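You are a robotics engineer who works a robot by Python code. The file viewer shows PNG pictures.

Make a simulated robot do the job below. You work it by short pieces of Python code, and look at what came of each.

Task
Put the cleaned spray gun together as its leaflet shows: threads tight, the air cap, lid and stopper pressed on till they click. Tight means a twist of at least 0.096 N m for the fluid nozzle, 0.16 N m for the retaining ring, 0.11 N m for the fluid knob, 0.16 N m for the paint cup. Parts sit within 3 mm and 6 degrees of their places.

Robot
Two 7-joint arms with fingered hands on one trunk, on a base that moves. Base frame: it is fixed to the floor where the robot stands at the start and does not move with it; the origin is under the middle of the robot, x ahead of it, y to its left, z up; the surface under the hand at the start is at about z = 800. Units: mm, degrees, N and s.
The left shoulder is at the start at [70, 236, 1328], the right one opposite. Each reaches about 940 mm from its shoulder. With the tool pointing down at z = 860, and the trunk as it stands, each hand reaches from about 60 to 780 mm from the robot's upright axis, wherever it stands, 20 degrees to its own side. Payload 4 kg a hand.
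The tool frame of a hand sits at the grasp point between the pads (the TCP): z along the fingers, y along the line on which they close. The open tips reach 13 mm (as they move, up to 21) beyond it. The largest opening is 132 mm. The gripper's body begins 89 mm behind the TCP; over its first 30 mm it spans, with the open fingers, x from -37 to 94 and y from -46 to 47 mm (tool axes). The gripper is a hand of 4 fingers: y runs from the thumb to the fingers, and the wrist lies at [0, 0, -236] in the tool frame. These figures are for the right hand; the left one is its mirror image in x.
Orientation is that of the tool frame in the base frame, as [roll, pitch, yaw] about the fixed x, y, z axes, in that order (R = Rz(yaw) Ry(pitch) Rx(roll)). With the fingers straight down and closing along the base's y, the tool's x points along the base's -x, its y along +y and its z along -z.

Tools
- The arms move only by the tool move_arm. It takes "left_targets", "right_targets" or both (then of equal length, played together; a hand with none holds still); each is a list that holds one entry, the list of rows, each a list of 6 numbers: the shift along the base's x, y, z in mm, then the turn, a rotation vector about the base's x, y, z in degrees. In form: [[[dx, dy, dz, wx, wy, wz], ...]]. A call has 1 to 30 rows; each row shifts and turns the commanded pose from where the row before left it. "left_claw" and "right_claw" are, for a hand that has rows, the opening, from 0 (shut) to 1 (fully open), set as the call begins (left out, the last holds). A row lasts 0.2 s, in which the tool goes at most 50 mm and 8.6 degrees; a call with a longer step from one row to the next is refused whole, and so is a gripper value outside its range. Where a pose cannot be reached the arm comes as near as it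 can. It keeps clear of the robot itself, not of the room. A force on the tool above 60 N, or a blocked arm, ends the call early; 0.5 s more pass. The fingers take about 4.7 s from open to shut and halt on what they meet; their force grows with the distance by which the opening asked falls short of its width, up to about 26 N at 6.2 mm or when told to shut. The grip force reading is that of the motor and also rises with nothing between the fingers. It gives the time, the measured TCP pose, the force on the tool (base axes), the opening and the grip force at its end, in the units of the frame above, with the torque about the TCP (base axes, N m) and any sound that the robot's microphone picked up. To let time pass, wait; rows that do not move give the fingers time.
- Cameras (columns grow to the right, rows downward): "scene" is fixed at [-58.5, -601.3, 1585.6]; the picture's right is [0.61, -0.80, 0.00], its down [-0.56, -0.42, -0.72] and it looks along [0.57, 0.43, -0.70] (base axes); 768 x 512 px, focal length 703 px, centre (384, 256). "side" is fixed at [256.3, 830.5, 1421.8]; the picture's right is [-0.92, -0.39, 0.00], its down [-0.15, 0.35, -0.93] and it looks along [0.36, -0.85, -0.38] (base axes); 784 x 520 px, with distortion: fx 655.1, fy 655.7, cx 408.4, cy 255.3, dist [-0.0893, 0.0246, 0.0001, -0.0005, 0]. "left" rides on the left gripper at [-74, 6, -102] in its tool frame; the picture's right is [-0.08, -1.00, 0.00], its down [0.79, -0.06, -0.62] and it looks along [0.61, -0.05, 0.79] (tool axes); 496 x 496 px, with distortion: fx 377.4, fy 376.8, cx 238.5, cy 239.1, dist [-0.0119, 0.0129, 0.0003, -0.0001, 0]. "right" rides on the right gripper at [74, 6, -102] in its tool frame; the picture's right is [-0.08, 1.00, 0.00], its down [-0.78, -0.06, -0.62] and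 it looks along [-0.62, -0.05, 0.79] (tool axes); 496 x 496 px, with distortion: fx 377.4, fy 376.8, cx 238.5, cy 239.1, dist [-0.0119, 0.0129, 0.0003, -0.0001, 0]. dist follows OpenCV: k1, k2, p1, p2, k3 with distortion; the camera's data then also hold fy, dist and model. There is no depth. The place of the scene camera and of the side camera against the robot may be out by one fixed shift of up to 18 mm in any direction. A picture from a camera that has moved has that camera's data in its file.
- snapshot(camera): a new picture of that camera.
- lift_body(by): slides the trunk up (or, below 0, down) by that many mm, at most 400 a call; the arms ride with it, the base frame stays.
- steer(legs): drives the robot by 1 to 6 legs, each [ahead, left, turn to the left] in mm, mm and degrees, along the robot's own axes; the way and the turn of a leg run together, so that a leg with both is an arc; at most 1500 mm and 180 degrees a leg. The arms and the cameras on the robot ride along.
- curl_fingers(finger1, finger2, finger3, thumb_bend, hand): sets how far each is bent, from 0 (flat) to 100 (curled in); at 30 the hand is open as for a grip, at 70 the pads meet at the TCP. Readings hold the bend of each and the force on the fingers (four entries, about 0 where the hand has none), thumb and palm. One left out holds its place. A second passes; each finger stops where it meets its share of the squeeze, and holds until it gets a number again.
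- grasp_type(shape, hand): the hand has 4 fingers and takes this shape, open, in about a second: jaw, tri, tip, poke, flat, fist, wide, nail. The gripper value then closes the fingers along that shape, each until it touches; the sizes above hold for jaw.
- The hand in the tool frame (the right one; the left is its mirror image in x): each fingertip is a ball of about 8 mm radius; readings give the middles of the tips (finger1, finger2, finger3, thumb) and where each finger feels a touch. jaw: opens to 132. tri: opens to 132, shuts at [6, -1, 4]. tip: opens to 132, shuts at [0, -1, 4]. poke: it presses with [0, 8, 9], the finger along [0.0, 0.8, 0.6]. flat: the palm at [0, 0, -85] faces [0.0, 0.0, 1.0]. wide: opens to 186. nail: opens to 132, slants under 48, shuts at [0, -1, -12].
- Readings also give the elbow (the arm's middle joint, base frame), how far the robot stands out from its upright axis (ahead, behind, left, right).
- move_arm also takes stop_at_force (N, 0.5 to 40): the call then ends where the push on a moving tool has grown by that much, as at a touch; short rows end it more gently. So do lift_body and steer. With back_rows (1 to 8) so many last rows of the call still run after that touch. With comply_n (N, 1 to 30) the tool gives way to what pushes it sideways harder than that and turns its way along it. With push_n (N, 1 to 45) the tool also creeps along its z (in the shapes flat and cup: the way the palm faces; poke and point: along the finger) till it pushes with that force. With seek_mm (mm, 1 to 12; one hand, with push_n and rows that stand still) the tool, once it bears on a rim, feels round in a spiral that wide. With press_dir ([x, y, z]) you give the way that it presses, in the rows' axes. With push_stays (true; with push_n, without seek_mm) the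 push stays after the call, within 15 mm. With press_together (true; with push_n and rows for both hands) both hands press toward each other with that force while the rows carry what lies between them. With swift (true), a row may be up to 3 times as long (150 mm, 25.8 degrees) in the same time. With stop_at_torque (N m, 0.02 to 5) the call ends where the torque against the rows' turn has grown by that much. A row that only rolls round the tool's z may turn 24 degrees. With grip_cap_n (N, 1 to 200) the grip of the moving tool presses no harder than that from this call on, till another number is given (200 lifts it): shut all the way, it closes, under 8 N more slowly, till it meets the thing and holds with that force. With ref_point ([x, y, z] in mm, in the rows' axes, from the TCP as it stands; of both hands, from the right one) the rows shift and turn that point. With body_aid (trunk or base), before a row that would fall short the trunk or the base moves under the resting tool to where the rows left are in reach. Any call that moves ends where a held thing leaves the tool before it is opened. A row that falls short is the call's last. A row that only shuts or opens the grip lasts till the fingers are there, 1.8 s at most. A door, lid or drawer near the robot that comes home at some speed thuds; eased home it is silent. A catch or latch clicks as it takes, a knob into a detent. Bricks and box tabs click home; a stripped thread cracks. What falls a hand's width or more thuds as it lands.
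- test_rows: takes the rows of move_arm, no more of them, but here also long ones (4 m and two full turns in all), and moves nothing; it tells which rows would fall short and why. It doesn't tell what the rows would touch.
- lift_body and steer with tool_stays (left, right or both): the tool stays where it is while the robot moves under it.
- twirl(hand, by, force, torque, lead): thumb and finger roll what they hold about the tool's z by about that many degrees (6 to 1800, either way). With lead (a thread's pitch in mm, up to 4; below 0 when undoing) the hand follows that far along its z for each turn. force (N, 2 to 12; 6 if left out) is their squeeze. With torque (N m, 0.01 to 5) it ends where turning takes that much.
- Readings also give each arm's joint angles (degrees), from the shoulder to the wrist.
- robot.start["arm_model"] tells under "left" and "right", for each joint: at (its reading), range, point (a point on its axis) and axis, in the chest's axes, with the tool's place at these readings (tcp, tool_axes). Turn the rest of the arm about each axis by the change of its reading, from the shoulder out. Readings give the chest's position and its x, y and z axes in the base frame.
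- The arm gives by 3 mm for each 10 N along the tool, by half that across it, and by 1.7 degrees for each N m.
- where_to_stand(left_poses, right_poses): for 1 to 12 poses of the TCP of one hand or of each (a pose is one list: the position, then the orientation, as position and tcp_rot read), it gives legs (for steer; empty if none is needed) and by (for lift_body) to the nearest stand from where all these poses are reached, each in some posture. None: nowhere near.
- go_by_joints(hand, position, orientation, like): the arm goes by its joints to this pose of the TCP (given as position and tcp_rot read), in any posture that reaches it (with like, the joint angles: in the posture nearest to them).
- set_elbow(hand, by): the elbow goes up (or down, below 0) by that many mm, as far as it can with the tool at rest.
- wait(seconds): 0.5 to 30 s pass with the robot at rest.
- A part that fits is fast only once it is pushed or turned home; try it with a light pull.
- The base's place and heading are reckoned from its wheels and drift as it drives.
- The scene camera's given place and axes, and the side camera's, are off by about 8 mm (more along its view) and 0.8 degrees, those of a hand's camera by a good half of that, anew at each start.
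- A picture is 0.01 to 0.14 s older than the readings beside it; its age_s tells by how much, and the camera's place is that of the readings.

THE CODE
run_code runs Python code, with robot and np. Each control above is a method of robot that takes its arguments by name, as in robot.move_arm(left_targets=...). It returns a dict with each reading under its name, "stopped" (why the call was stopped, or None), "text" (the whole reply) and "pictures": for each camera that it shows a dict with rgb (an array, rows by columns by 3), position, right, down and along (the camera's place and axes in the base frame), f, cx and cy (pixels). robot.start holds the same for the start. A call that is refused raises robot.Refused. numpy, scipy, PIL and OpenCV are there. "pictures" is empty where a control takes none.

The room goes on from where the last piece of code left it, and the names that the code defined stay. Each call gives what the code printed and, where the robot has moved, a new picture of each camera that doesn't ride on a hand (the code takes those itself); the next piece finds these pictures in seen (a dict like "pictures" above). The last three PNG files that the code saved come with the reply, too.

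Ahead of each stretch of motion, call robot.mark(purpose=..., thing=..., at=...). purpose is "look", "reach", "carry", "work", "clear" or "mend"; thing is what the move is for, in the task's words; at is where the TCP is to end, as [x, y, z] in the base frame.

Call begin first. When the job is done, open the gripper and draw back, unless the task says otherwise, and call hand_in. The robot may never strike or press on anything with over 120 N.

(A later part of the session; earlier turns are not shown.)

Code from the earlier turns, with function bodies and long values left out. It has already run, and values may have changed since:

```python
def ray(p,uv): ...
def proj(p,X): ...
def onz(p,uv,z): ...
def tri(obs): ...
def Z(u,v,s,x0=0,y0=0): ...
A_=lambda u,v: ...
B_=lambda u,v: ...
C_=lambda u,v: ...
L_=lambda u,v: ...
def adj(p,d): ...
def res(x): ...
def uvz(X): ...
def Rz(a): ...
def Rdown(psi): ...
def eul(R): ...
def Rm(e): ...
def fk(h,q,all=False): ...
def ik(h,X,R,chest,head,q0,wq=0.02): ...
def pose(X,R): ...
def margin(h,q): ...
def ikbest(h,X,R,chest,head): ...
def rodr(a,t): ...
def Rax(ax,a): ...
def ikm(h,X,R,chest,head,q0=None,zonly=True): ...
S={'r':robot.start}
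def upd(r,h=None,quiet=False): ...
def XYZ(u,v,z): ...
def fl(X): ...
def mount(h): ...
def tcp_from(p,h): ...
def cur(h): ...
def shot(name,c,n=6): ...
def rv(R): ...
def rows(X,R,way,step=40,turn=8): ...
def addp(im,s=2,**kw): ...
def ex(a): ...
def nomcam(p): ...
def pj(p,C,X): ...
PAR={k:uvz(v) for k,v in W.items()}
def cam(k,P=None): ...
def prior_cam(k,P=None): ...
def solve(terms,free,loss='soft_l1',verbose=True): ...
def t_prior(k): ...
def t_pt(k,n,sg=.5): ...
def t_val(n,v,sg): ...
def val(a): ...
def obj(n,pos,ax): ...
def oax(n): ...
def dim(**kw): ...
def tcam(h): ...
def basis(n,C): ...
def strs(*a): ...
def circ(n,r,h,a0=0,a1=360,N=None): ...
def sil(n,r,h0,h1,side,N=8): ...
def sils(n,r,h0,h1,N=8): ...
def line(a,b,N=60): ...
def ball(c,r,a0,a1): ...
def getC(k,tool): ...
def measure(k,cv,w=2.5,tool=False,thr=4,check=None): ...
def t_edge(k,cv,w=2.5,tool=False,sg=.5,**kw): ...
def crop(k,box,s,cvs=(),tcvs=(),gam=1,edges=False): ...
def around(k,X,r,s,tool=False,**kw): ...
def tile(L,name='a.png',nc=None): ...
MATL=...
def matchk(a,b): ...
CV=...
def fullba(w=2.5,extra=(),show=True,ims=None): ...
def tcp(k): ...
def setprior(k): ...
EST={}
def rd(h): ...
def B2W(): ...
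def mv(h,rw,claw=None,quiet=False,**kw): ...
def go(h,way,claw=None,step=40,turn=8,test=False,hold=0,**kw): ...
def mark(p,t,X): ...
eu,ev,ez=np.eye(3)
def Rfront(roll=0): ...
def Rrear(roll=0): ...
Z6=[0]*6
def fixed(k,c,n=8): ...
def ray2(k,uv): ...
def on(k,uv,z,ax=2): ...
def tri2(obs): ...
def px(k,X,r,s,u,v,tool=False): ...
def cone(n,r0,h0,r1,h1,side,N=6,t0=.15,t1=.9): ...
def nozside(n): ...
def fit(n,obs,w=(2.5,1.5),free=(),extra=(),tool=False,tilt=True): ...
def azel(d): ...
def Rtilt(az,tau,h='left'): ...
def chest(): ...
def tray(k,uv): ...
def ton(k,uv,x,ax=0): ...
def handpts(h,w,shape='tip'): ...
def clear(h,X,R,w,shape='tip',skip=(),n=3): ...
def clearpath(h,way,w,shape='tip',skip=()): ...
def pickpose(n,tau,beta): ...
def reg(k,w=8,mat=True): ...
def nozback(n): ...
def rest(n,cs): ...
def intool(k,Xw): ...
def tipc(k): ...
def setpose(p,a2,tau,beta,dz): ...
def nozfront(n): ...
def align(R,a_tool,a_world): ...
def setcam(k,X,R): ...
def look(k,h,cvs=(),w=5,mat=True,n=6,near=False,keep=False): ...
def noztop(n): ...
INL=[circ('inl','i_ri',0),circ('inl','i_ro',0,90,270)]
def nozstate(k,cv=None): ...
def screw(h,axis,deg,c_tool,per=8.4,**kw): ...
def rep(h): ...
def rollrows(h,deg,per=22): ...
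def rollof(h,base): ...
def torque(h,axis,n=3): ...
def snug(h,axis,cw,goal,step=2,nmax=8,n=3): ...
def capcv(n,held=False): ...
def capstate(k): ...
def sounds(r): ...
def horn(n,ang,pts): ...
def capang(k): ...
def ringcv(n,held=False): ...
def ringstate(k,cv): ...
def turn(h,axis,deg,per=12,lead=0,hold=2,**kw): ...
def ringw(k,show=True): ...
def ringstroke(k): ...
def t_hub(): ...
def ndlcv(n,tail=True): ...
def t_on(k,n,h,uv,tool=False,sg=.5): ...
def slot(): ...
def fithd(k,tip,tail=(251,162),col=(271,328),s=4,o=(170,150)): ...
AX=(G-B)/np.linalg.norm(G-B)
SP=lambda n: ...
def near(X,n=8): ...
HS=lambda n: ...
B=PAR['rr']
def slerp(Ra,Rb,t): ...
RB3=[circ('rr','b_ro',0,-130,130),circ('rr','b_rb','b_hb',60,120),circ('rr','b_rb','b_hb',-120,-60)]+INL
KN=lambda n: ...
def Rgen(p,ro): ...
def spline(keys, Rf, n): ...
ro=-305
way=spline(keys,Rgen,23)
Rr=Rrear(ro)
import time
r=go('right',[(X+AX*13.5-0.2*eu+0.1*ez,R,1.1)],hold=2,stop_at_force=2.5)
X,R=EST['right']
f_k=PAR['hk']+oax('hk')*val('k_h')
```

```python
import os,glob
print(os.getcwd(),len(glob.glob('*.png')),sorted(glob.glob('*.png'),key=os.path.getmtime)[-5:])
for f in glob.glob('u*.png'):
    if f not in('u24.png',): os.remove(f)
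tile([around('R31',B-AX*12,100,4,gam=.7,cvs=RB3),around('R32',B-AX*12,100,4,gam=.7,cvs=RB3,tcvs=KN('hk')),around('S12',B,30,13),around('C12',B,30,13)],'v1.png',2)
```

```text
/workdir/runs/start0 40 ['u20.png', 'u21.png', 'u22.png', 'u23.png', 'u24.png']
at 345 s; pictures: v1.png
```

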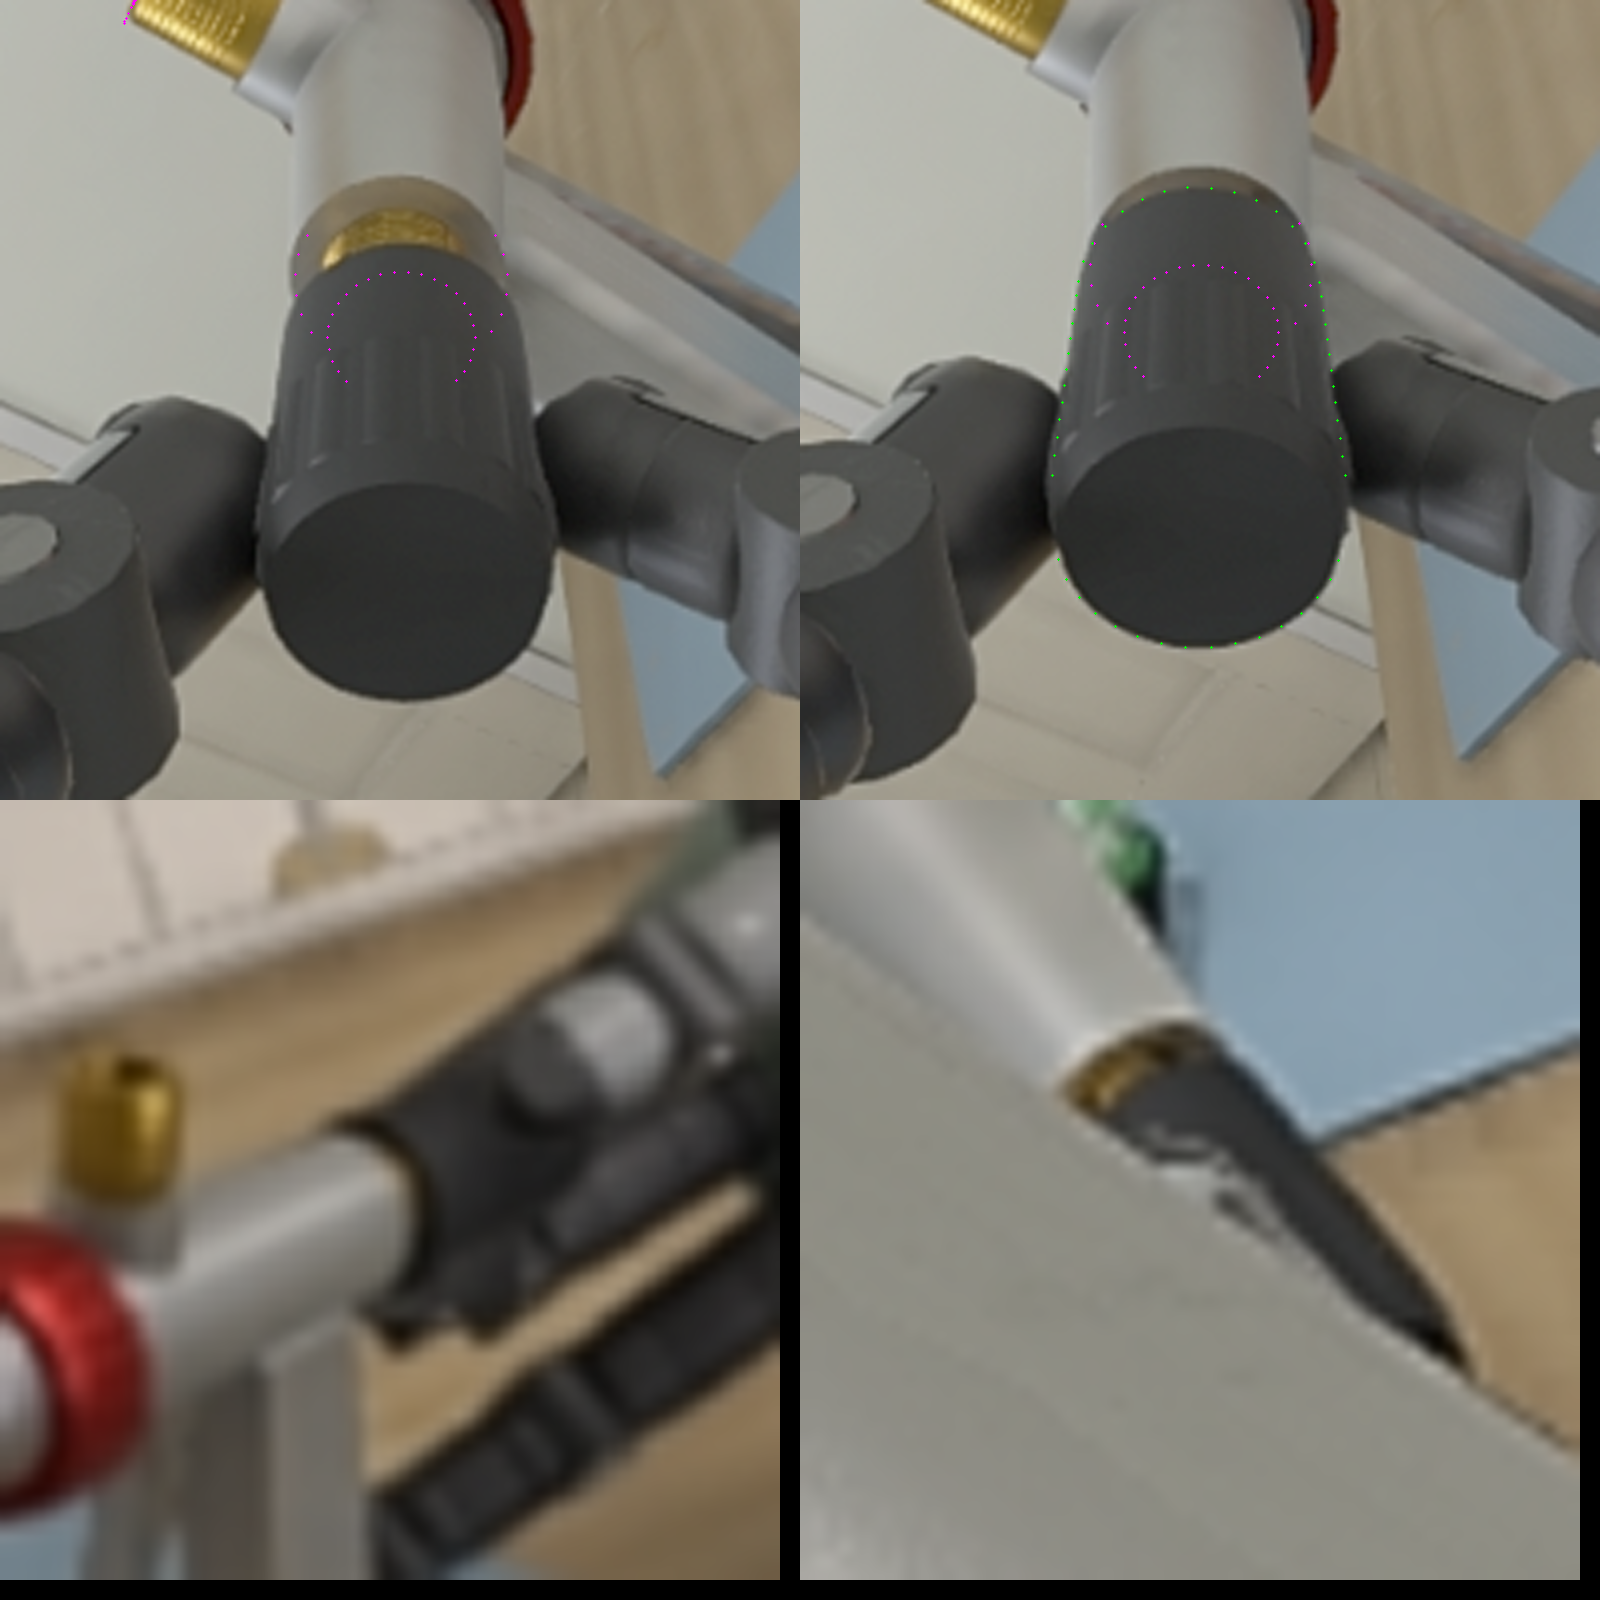

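```python
r=mv('right',[[1.1,0.5,0.7,0,0,0],Z6,Z6,Z6])
look('R33','right',INL,near=True)
def knobchk(k,show=True):
    X,R=tcp(k);obj('kg',PAR.get('kg',B-AX*33),-AX)
    fit('kg',[(k,KN('kg')+[circ('kg','k_rt',0,-80,80)])],w=(4,3,2,1.5),tilt=False,extra=[(lambda:np.cross(PAR['kg']-B,AX)/.15,['kg'],3)])
    print('mouth',PAR['kg']-AX*val('k_h')-B,'axis in tool',intool(k,PAR['kg']+AX*15))
knobchk('R33')
tile([around('R33',B-AX*12,100,4,gam=.7,cvs=RB3[1:]+KN('kg'),tcvs=tipc('R33'))],'v2.png')
```

```text
r t 345.9 X [505.3 -69.2 959.4] (rd-est [-1.  -0.1 -0.4] ) zax [-0.2 57.3 -0.1] Fm [ 0.4 -0.2  0.9] T [ 36.  -6. -30.] w 20.3 ff [0.0, 4.0, 0.0, 0.0, 4.8, 0.1] q [  55   72 -120   94   38   61 -153]
    {'right_touch': [None, [1.5, 12.4, 5.3], None, [-1.0, -12.0, 2.9]], 'turn': [360.0, -30.0]}
R33 tcp [505.57 -69.39 959.53] zax [-0.2  57.3  -0.24] res [ 0.31 -0.31  0.36 -0.74  0.08 -0.35]
kg [506.42 -79.82 959.89] +- [0.11 0.16 0.07] ax [  0.18 -57.3   -0.  ] None {} rms 1.15 62
mouth [0.05 5.93 0.31] axis in tool [0.89 0.15 4.57]
at 346 s; pictures: scene, side, v2.png
```

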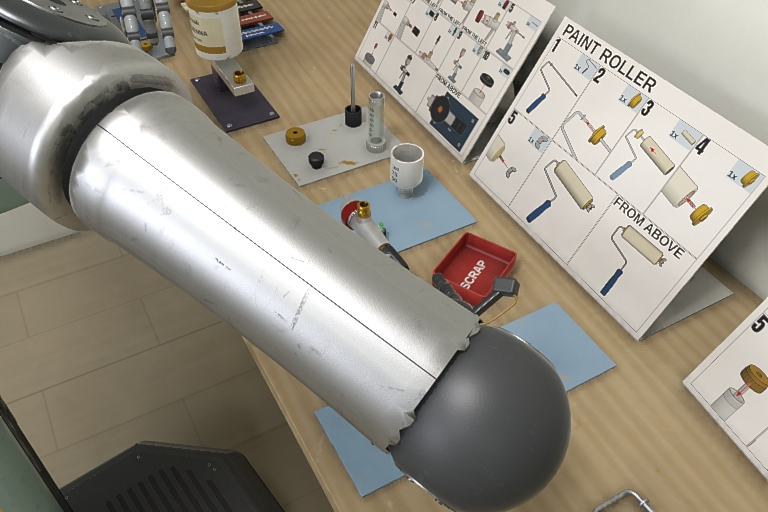

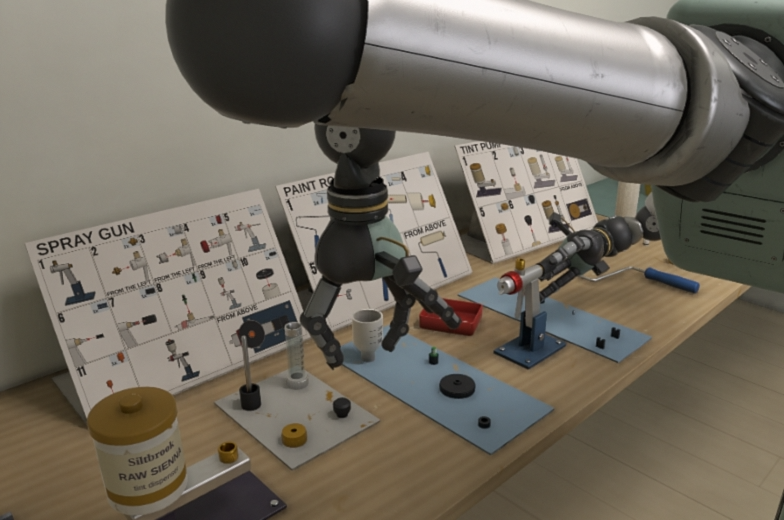

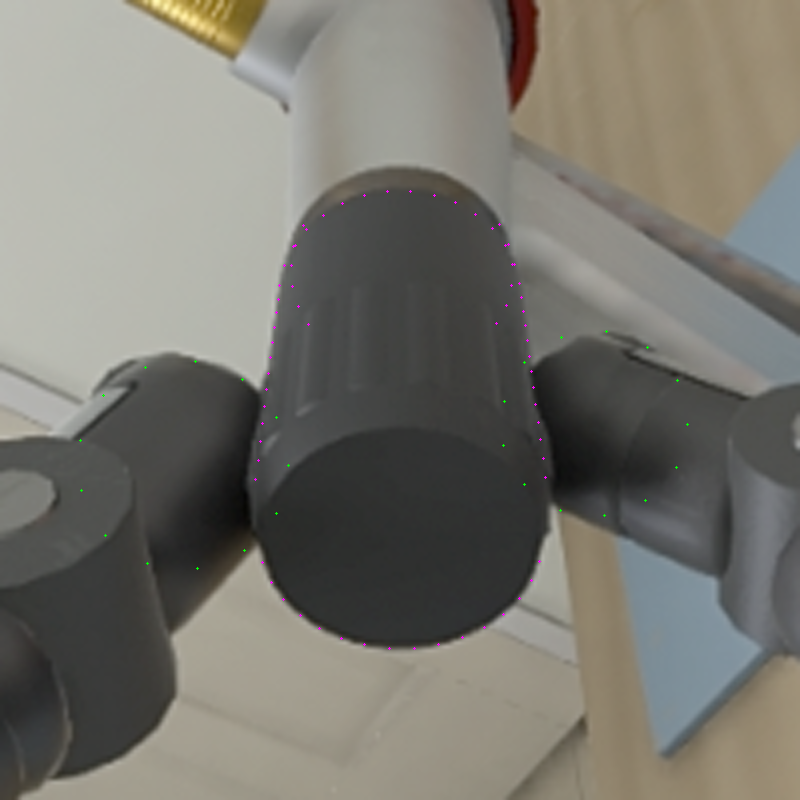

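```python
X,R=EST['right'];zk=R[:,2].copy();ro0=rollof('right',Rrear(0));print(ro0)
r=turn('right',zk,315,per=11.3,push_n=2,stop_at_torque=.13,grip_cap_n=6)
print(sounds(r),rollof('right',Rrear(0)))
look('R34','right',INL);knobchk('R34')
tile([around('R34',B-AX*12,100,4,gam=.7,cvs=RB3[1:]+KN('kg'),tcvs=tipc('R34'))],'v3.png')
```

```text
55.1
r t 352.2 X [505.1 -66.7 959.9] (rd-est [0. 0. 0.] ) zax [-0.4 57.3  0.1] Fm [ 1.4 -0.8  2.6] T [ 21. -23. -20.] w 19.3 ff [0.0, 6.0, 0.1, 0.1, 4.8, 0.0] q [  8  73 -53  96  -8  64 136]
    {'right_touch': [None, [0.1, 12.4, 5.7], None, [-0.4, -11.4, 3.4]], 'turn': [70.0, -340.0]}
{} 10.4
R34 tcp [505.44 -67.33 959.56] zax [-0.44 57.3  -0.04] res [ 0.48 -0.59  0.01 -1.53 -0.28 -0.  ]
kg [506.21 -79.07 959.75] +- [0.05 0.16 0.11] ax [  0.18 -57.3   -0.  ] None {} rms 1.15 67
mouth [-0.16  6.68  0.16] axis in tool [0.32 0.7  3.25]
at 352 s; pictures: scene, side, v3.png
```

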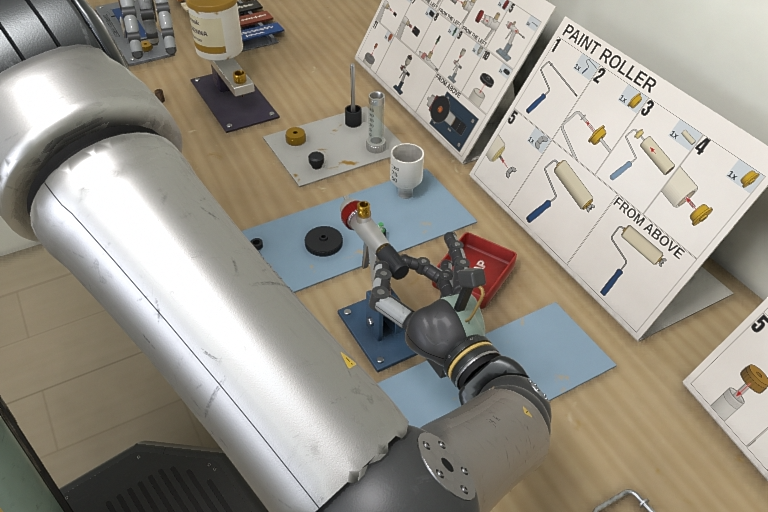

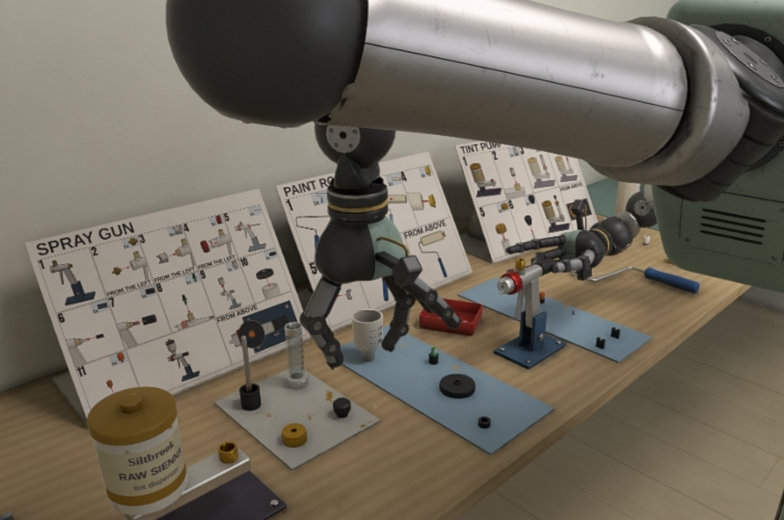

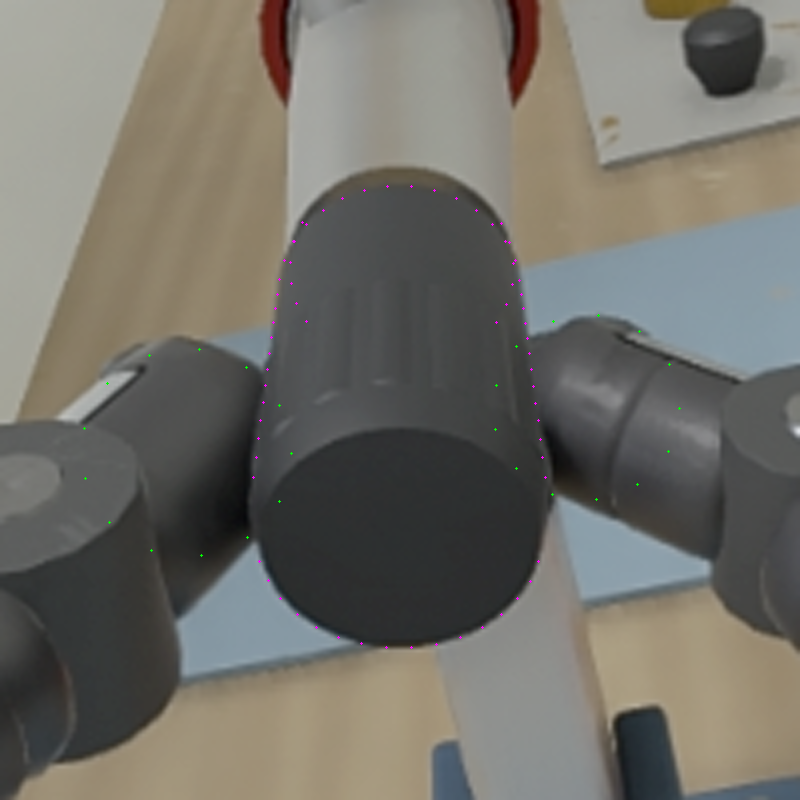

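```python
print(S['r']['right_elbow'])
tot=315
def unwind(h,deg,claw,shift=(0,0,0)):
    mv(h,[Z6],claw=claw,quiet=True)
    X,R=EST[h];a=R[:,2];n=int(np.ceil(abs(deg)/23))
    rw=[np.r_[np.array(shift,float),-a*8]]+[np.r_[0,0,0,-a*(deg-8)/n]]*n+[Z6]
    return mv(h,rw,claw=claw)
r=unwind('right',300,31/132,(0.8,-3,0.3))
look('R35','right',INL);knobchk('R35')
tile([around('R35',B-AX*12,100,4,gam=.7,cvs=RB3[1:]+KN('kg'),tcvs=tipc('R35'))],'v4.png')
```

```text
[78.6, -511.3, 1207.9]
r t 357.2 X [506.5 -69.2 959.3] (rd-est [ 0.2  1.1 -0.5] ) zax [-0.2 57.3 -0.2] F [ 0.1  0.2 -0.7] T [18.  8. 10.] w 30.3 ff [0.0, 0.0, 0.1, 0.1, 0.1, 0.0] q [  48   74 -109   94   29   62 -143]
    {'turn': [360.0, -50.0]}
R35 tcp [506.47 -68.99 959.19] zax [-0.24 57.3  -0.26] res [ 0.    0.26 -0.22  0.19 -0.18 -0.06]
kg [506.46 -78.14 959.63] +- [0.11 0.16 0.05] ax [  0.18 -57.3   -0.  ] None {} rms 1.04 60
mouth [0.08 7.61 0.05] axis in tool [ 0.13 -0.46  5.84]
at 357 s; pictures: scene, side, v4.png
```

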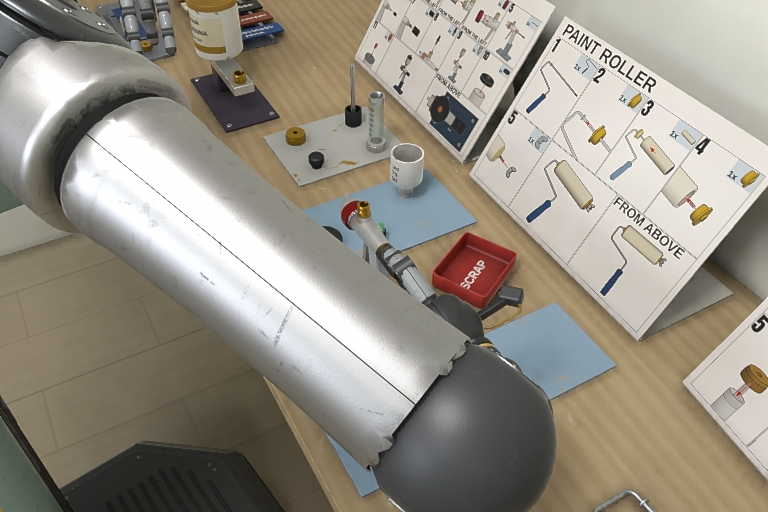

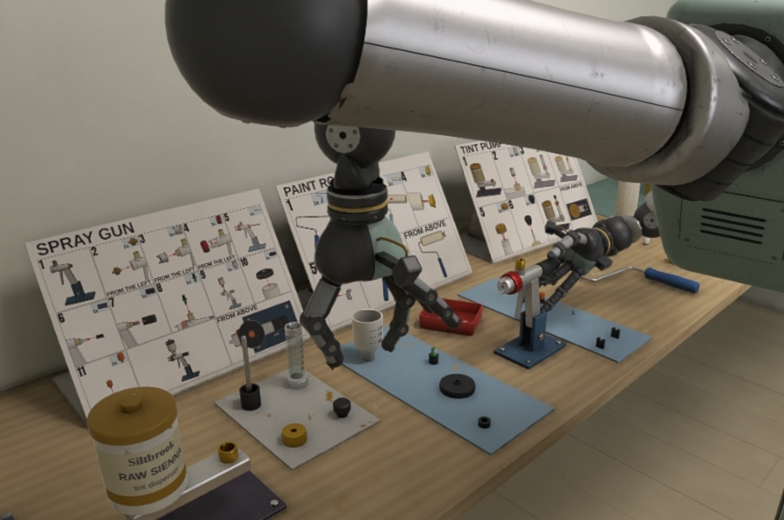

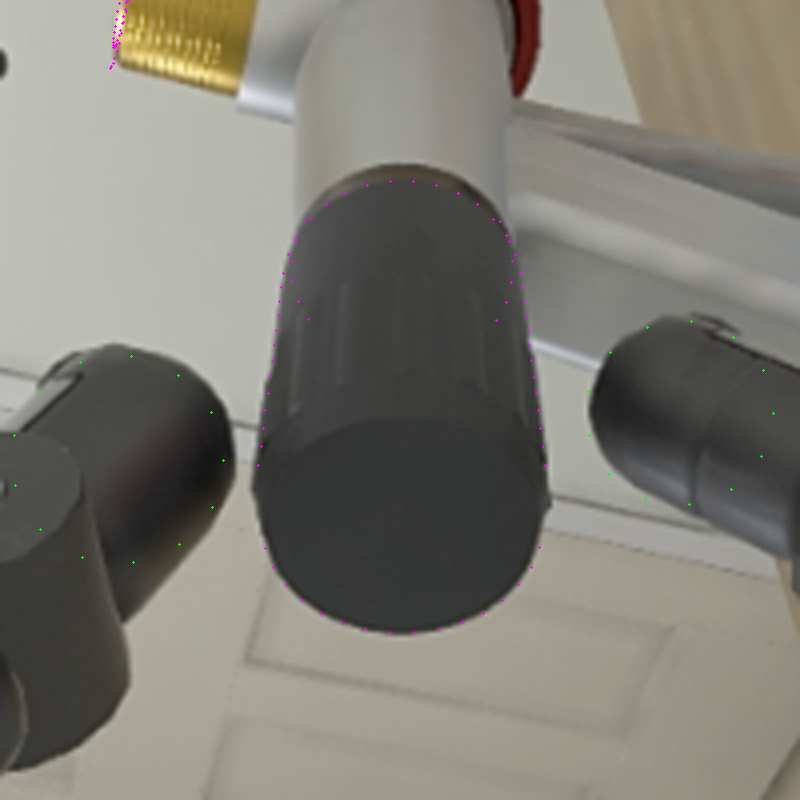

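```python
r=mv('right',[Z6]*2,claw=0,grip_cap_n=8)
X,R=EST['right'];zk=R[:,2].copy();a0=rollof('right',Rrear(0))
r=turn('right',zk,310,per=11.3,push_n=1.5,stop_at_torque=.13)
a1=rollof('right',Rrear(0));tot+=(a1-a0)%360;print(sounds(r),tot)
look('R36','right',INL);knobchk('R36')
if not r['stopped']:
    X,R=EST['right'];d=B+AX*((X-B)@AX)-X
    r=unwind('right',310,31/132,d*.7-AX*1.5)
    look('R37','right',INL);knobchk('R37')
    tile([around(k,B-AX*12,100,4,gam=.7,cvs=RB3[1:]+KN('kg')) for k in('R36','R37')],'v5.png')
```

```text
r t 358.7 X [506.3 -68.4 959.4] (rd-est [-0.2  0.6  0.2] ) zax [-0.3 57.3 -0.2] Fm [ 0.4  0.4 -0.1] T [-10. -26.  10.] w 20.6 ff [0.0, 6.5, 0.0, 0.0, 5.5, 0.0] q [  48   74 -108   94   29   62 -143]
    {'right_touch': [None, [-0.9, 10.2, 4.7], None, [1.6, -12.3, 3.0]], 'turn': [360.0, -50.0]}
r t 365.0 X [506.  -68.  960.4] (rd-est [0. 0. 0.] ) zax [-0.5 57.3 -0.4] Fm [ 1.3 -1.2 -0.1] T [-21. -53. -90.] w 19.9 ff [0.0, 8.0, 0.0, 0.0, 6.1, 0.0] q [  3  71 -44  95 -17  63 141]
    {'right_touch': [None, [-1.5, 12.0, 5.3], None, [0.4, -12.0, 2.3]], 'turn': [60.0, -340.0]}
{} 625.0
R36 tcp [505.84 -68.06 960.03] zax [-0.54 57.3  -0.49] res [-0.22  0.01 -0.44 -0.24  0.35 -0.06]
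kg [505.9  -78.12 959.76] +- [0.07 0.17 0.12] ax [  0.18 -57.3   -0.  ] None {} rms 1.13 60
mouth [-0.47  7.63  0.18] axis in tool [-0.19  0.13  4.95]
r t 370.0 X [506.  -68.6 960. ] (rd-est [-0.1  0.9  0.3] ) zax [-0.1 57.3 -0.2] F [ 0.5  0.2 -0.5] T [23. 21.  0.] w 29.4 ff [0.1, 0.0, 0.1, 0.0, 0.0, 0.0] q [  41   74  -98   95   23   63 -147]
    {'turn': [360.0, -30.0]}
R37 tcp [506.53 -68.53 959.43] zax [-0.1  57.3  -0.28] res [ 0.56  0.09 -0.59 -0.89  0.42 -0.56]
kg [506.71 -78.24 959.5 ] +- [0.12 0.17 0.05] ax [  0.18 -57.3   -0.  ] None {} rms 1.04 61
mouth [ 0.33  7.51 -0.09] axis in tool [ 0.16 -0.03  5.29]
at 370 s; pictures: scene, side, v5.png
```

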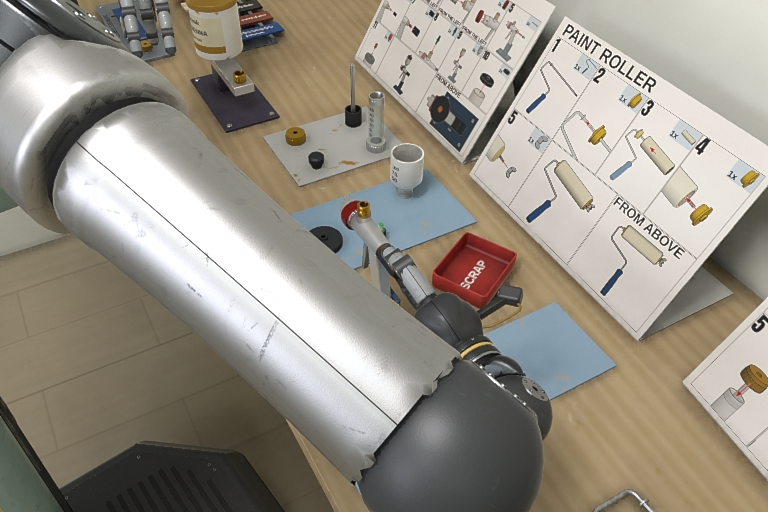

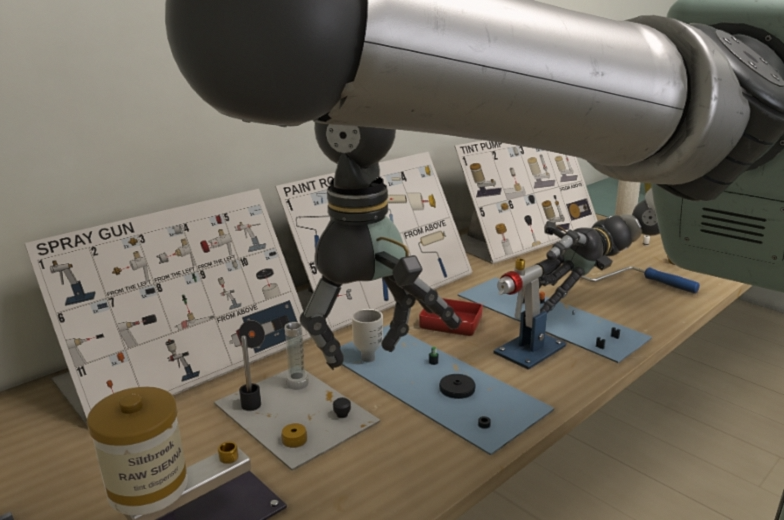

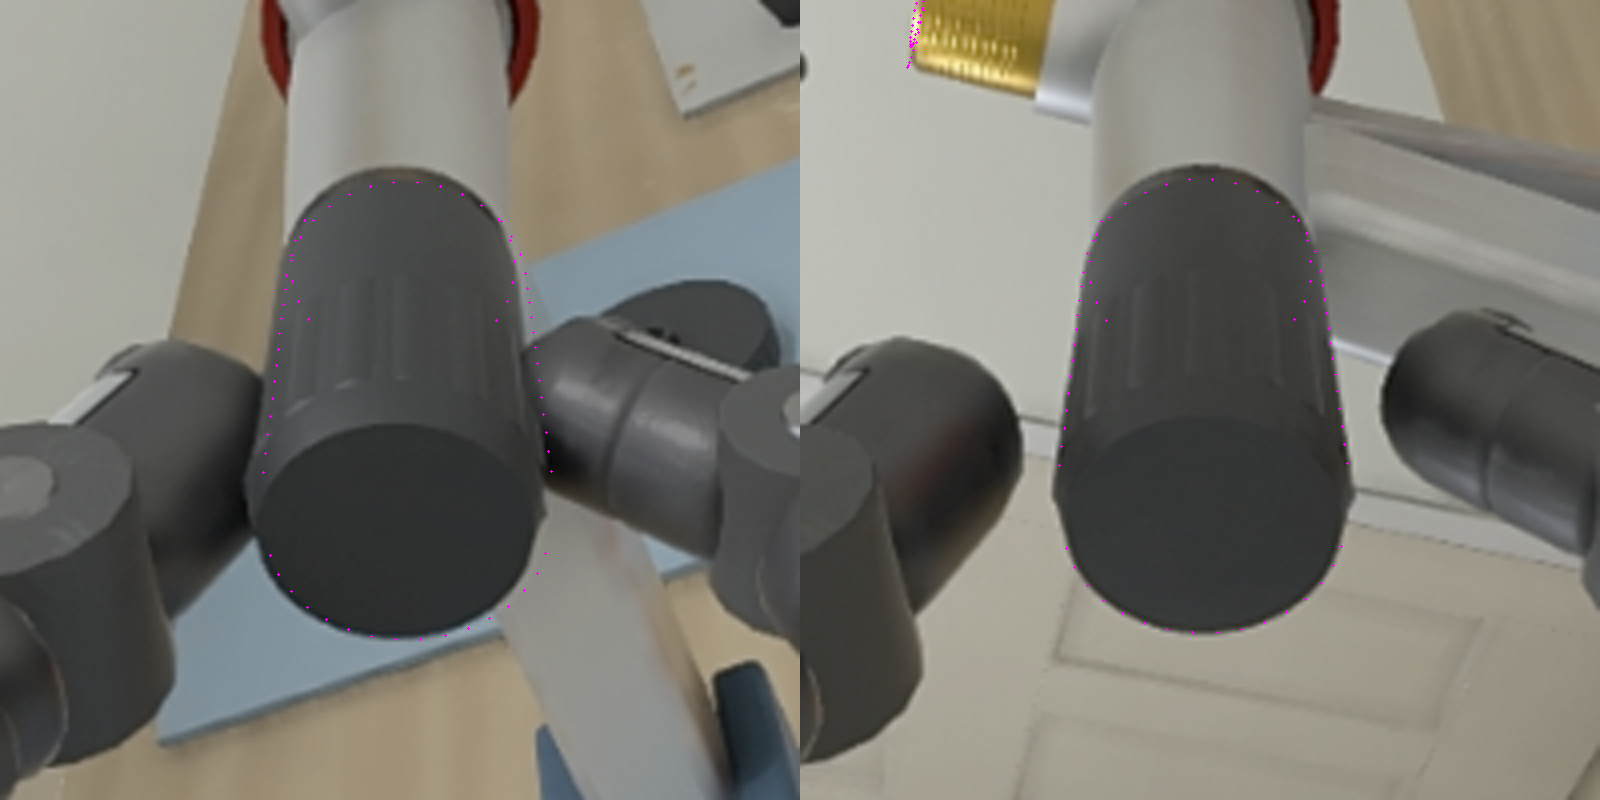

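```python
r=mv('right',[Z6]*2,claw=0,grip_cap_n=8)
X,R=EST['right'];zk=R[:,2].copy();a0=rollof('right',Rrear(0))
r=turn('right',zk,310,per=11.3,push_n=1.5,stop_at_torque=.13)
a1=rollof('right',Rrear(0));tot+=(a1-a0)%360;print(sounds(r),tot)
look('R38','right',INL);knobchk('R38')
fixed('C13','scene')
def topside(k):
    C=getC(k,False);d=C[0]-B;d-=AX*(d@AX);return B+AX*10+d/np.linalg.norm(d)*11.7
tile([around(k,topside(k),16,10,gam=.7) for k in('R33','R34','R35','R36','R37','R38')]+[around('C13',B+AX*10,16,10),around('C12',B+AX*10,16,10)],'v6.png',4)
```

```text
r t 371.5 X [505.6 -68.1 959.6] (rd-est [-1.   0.5  0.2] ) zax [-0.1 57.3 -0.3] Fm [0.  0.5 0.3] T [-60. -37.  10.] w 18.2 ff [0.1, 7.6, 0.0, 0.0, 8.1, 0.0] q [  40   74  -98   95   23   63 -147]
    {'right_touch': [None, [-1.4, 10.9, 4.5], None, [2.0, -11.7, 3.8]], 'turn': [360.0, -30.0]}
r t 377.9 X [505.8 -66.3 959.4] (rd-est [0. 0. 0.] ) zax [-0.2 57.3 -0.3] Fm [ 1.6 -1.3  0.8] T [ 25. -33. -40.] w 17.5 ff [0.1, 8.1, 0.0, 0.0, 7.8, 0.0] q [ -2  68 -34  95 -27  62 135]
    {'right_touch': [None, [-1.1, 12.0, 5.4], None, [1.2, -12.0, 4.3]], 'turn': [60.0, -340.0]}
{} 935.3
R38 tcp [506.75 -66.75 959.85] zax [-0.16 57.3  -0.44] res [ 1.07 -0.47  1.06 -1.14 -0.52 -0.41]
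kg [506.83 -77.31 959.47] +- [0.07 0.17 0.12] ax [  0.18 -57.3   -0.  ] None {} rms 1.16 58
mouth [ 0.46  8.44 -0.11] axis in tool [-0.31  0.17  4.45]
at 378 s; pictures: scene, side, v6.png
```

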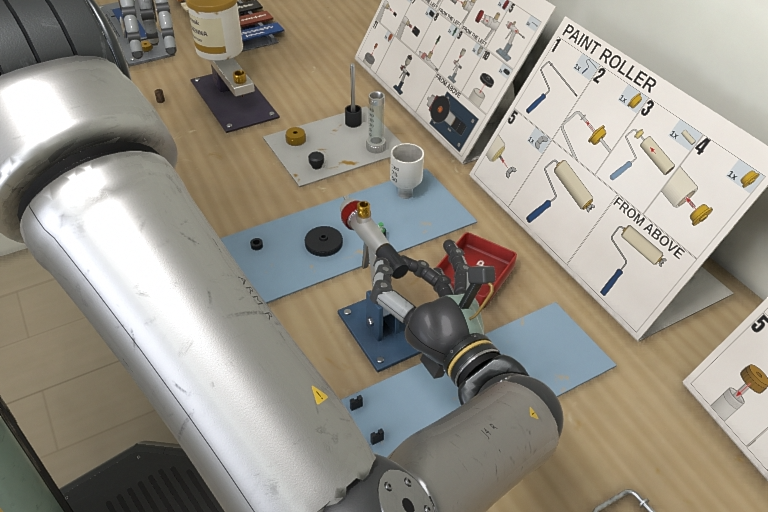

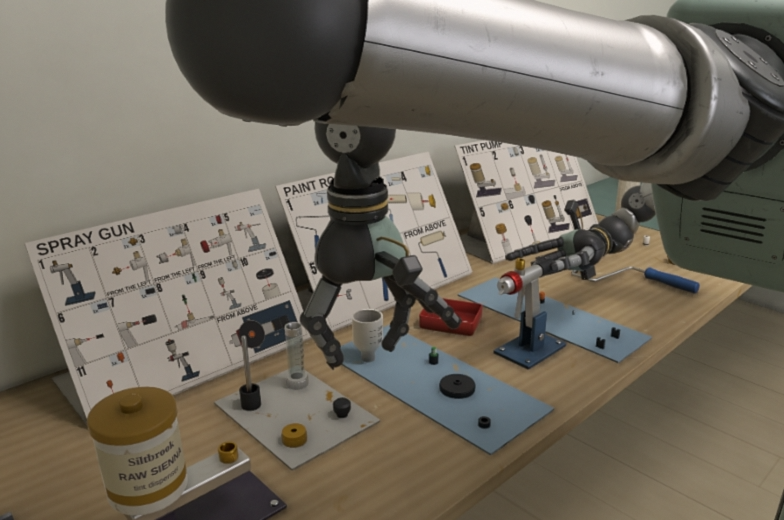

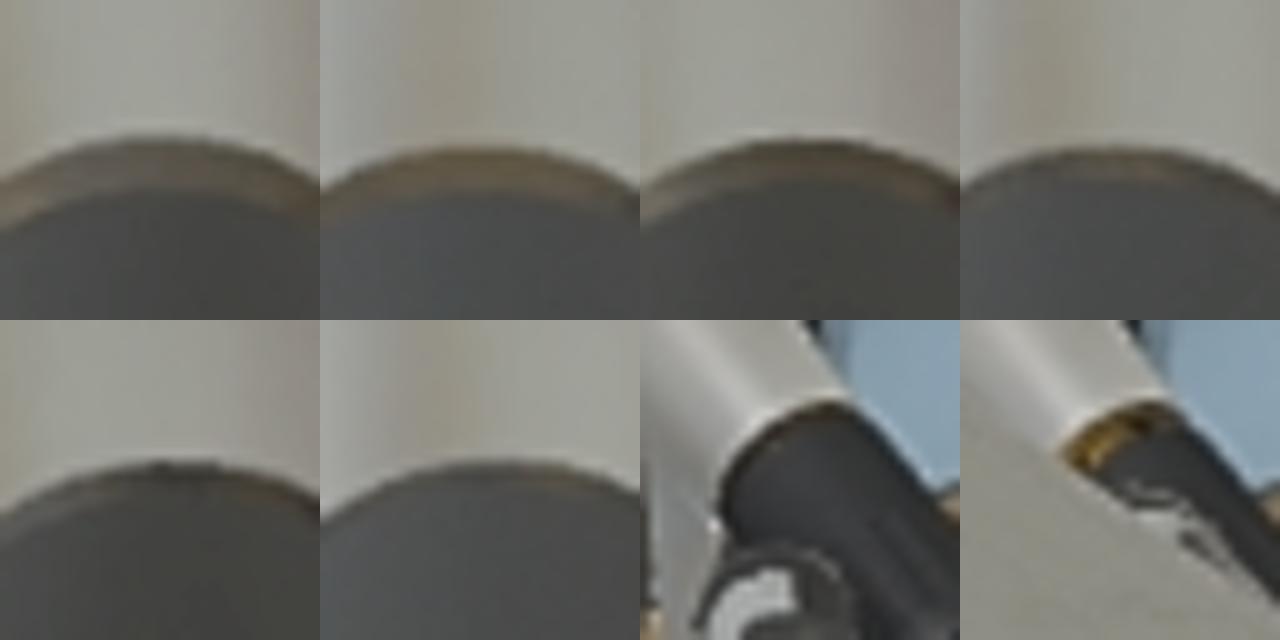

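```python
X,R=EST['right'];d=B+AX*((X-B)@AX)-X
r=unwind('right',220,31/132,d*.3-AX*1.5)
look('R39','right',INL);knobchk('R39')
c=intool('R39',PAR['kg']+AX*15);X,R=EST['right']
sh=R@[c[0],c[1]+.2,0] if np.hypot(c[0],c[1]+.2)>.6 else np.zeros(3)
r=mv('right',[np.r_[sh,0,0,0],Z6,Z6],claw=0,grip_cap_n=11)
X,R=EST['right'];zk=R[:,2].copy();a0=rollof('right',Rrear(0))
r=turn('right',zk,120,per=11,lead=0,hold=0,stop_at_torque=.12)
if not r['stopped']: r=turn('right',zk,60,per=3,lead=2,stop_at_torque=.09)
a1=rollof('right',Rrear(0));tot+=(a1-a0)%360;print(sounds(r),tot)
```

```text
r t 382.2 X [506.3 -67.6 959.3] (rd-est [-0.4  0.7 -0.4] ) zax [-0.2 57.3 -0.3] F [ 0.4 -0.   0.8] T [ 25. -33.   0.] w 29.6 ff [0.0, 0.0, 0.0, 0.0, 0.0, 0.0] q [ 23  75 -74  96   6  63 -66]
    {'turn': [280.0, -120.0]}
R39 tcp [506.   -67.71 959.48] zax [-0.23 57.3  -0.3 ] res [-0.3  -0.11  0.17  0.14 -0.09  0.17]
kg [506.04 -78.54 959.53] +- [0.05 0.15 0.11] ax [  0.18 -57.3   -0.  ] None {} rms 1.17 66
mouth [-0.34  7.21 -0.05] axis in tool [-0.07 -0.03  4.18]
r t 383.9 X [506.4 -67.  959.3] (rd-est [ 0.4  0.7 -0.2] ) zax [-0.3 57.3 -0.3] Fm [0.2 0.4 0.2] T [-30. -57.  50.] w 17.7 ff [0.0, 10.5, 0.0, 0.0, 10.3, 0.1] q [ 23  75 -74  96   6  63 -66]
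    {'right_touch': [None, [-1.2, 10.9, 4.7], None, [-0.5, -12.1, 4.1]], 'turn': [280.0, -120.0]}
r t 386.6 X [506.2 -66.1 958.9] (rd-est [ 0.2  1.6 -0.6] ) zax [-0.5 57.3 -0.2] F [-1.7  2.   1.6] T [ 41.   7. -40.] w 17.9 ff [0.0, 11.0, 0.0, 0.0, 9.4, 0.0] q [  8  72 -52  95 -10  64  45]
    {'right_touch': [None, [-1.4, 11.9, 5.1], None, [1.6, -12.3, 3.1]], 'turn': [160.0, -240.0]}
r t 391.0 X [506.3 -65.3 959.6] (rd-est [0.3 2.1 0.2] ) zax [-0.  57.3 -0.4] Fm [-0.3  1.9  2.5] T [  3. -31. -30.] w 18.0 ff [0.0, 10.6, 0.0, 0.0, 9.6, 0.0] q [  1  70 -41  96 -19  62 100]
    {'right_touch': [None, [-1.7, 12.1, 5.0], None, [1.1, -12.1, 2.6]], 'turn': [100.0, -300.0]}
{} 1115.2
at 391 s; pictures: scene, side
```

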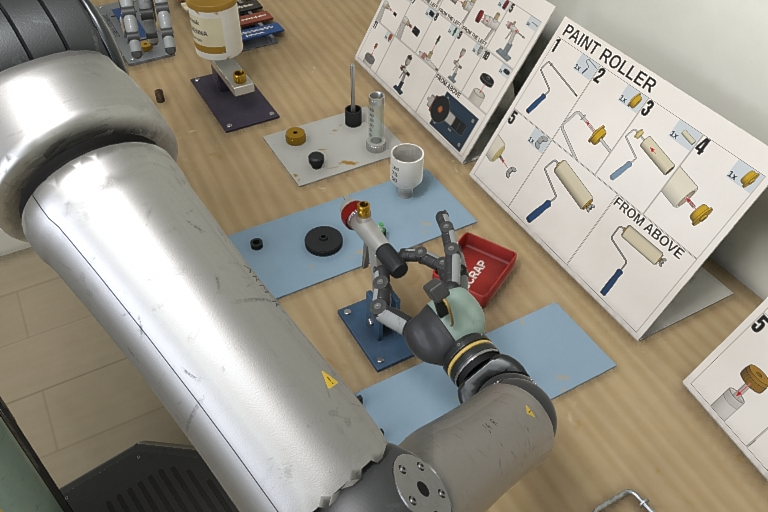

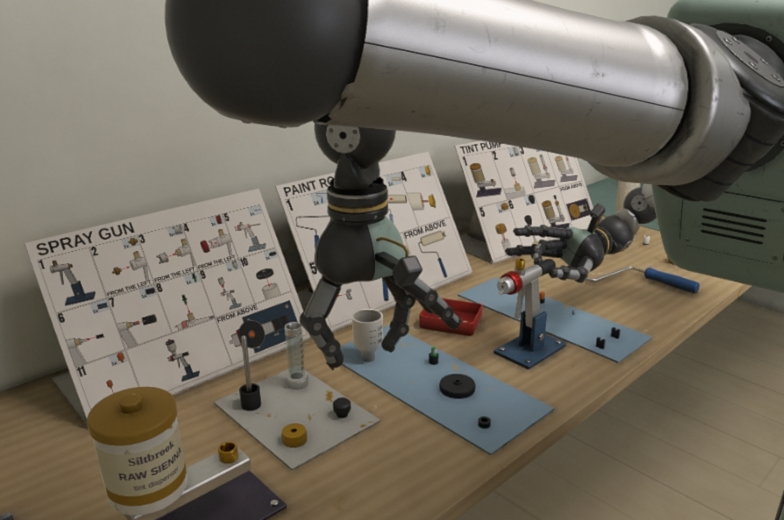

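```python
shot('R40','right');setprior('R40')
EST['right']=rd('right');X,R=EST['right'];zk=R[:,2].copy();a0=rollof('right',Rrear(0))
r=turn('right',zk,60,per=8,lead=1.25,stop_at_torque=.1)
a1=rollof('right',Rrear(0));tot+=(a1-a0)%360;print(sounds(r),tot)
look('R41','right',INL);knobchk('R41');fixed('C14','scene');fixed('S14','side')
tile([around(k,topside(k),16,12,gam=.7) for k in('R38','R39','R40','R41')]+[around('C14',B+AX*10,16,12),around('S14',B+AX*10,16,12),around('S12',B+AX*10,16,12)],'v7.png',4)
```

```text
r t 393.1 X [505.9 -66.7 960.8] (rd-est [-0.4 -1.6  1.2] ) zax [-0.1 57.3 -0.2] Fm [0.2 2.  2.7] T [ 30. -19. -10.] w 18.2 ff [0.0, 9.6, 0.0, 0.0, 11.1, 0.0] q [ -4  66 -29  94 -33  61 152]
    {'right_touch': [None, [-1.2, 11.0, 5.0], None, [1.1, -12.4, 3.8]], 'turn': [40.0, -360.0]}
{} 1175.4
R41 tcp [505.94 -66.67 960.12] zax [-0.1 57.3 -0.2] res [-0.28 -0.01 -0.7  -0.42 -1.07 -0.52]
kg [506.04 -77.86 960.2 ] +- [0.1  0.17 0.1 ] ax [  0.18 -57.3   -0.  ] None {} rms 1.31 62
mouth [-0.33  7.89  0.62] axis in tool [ 0.11 -0.01  3.81]
at 393 s; pictures: scene, side, v7.png
```

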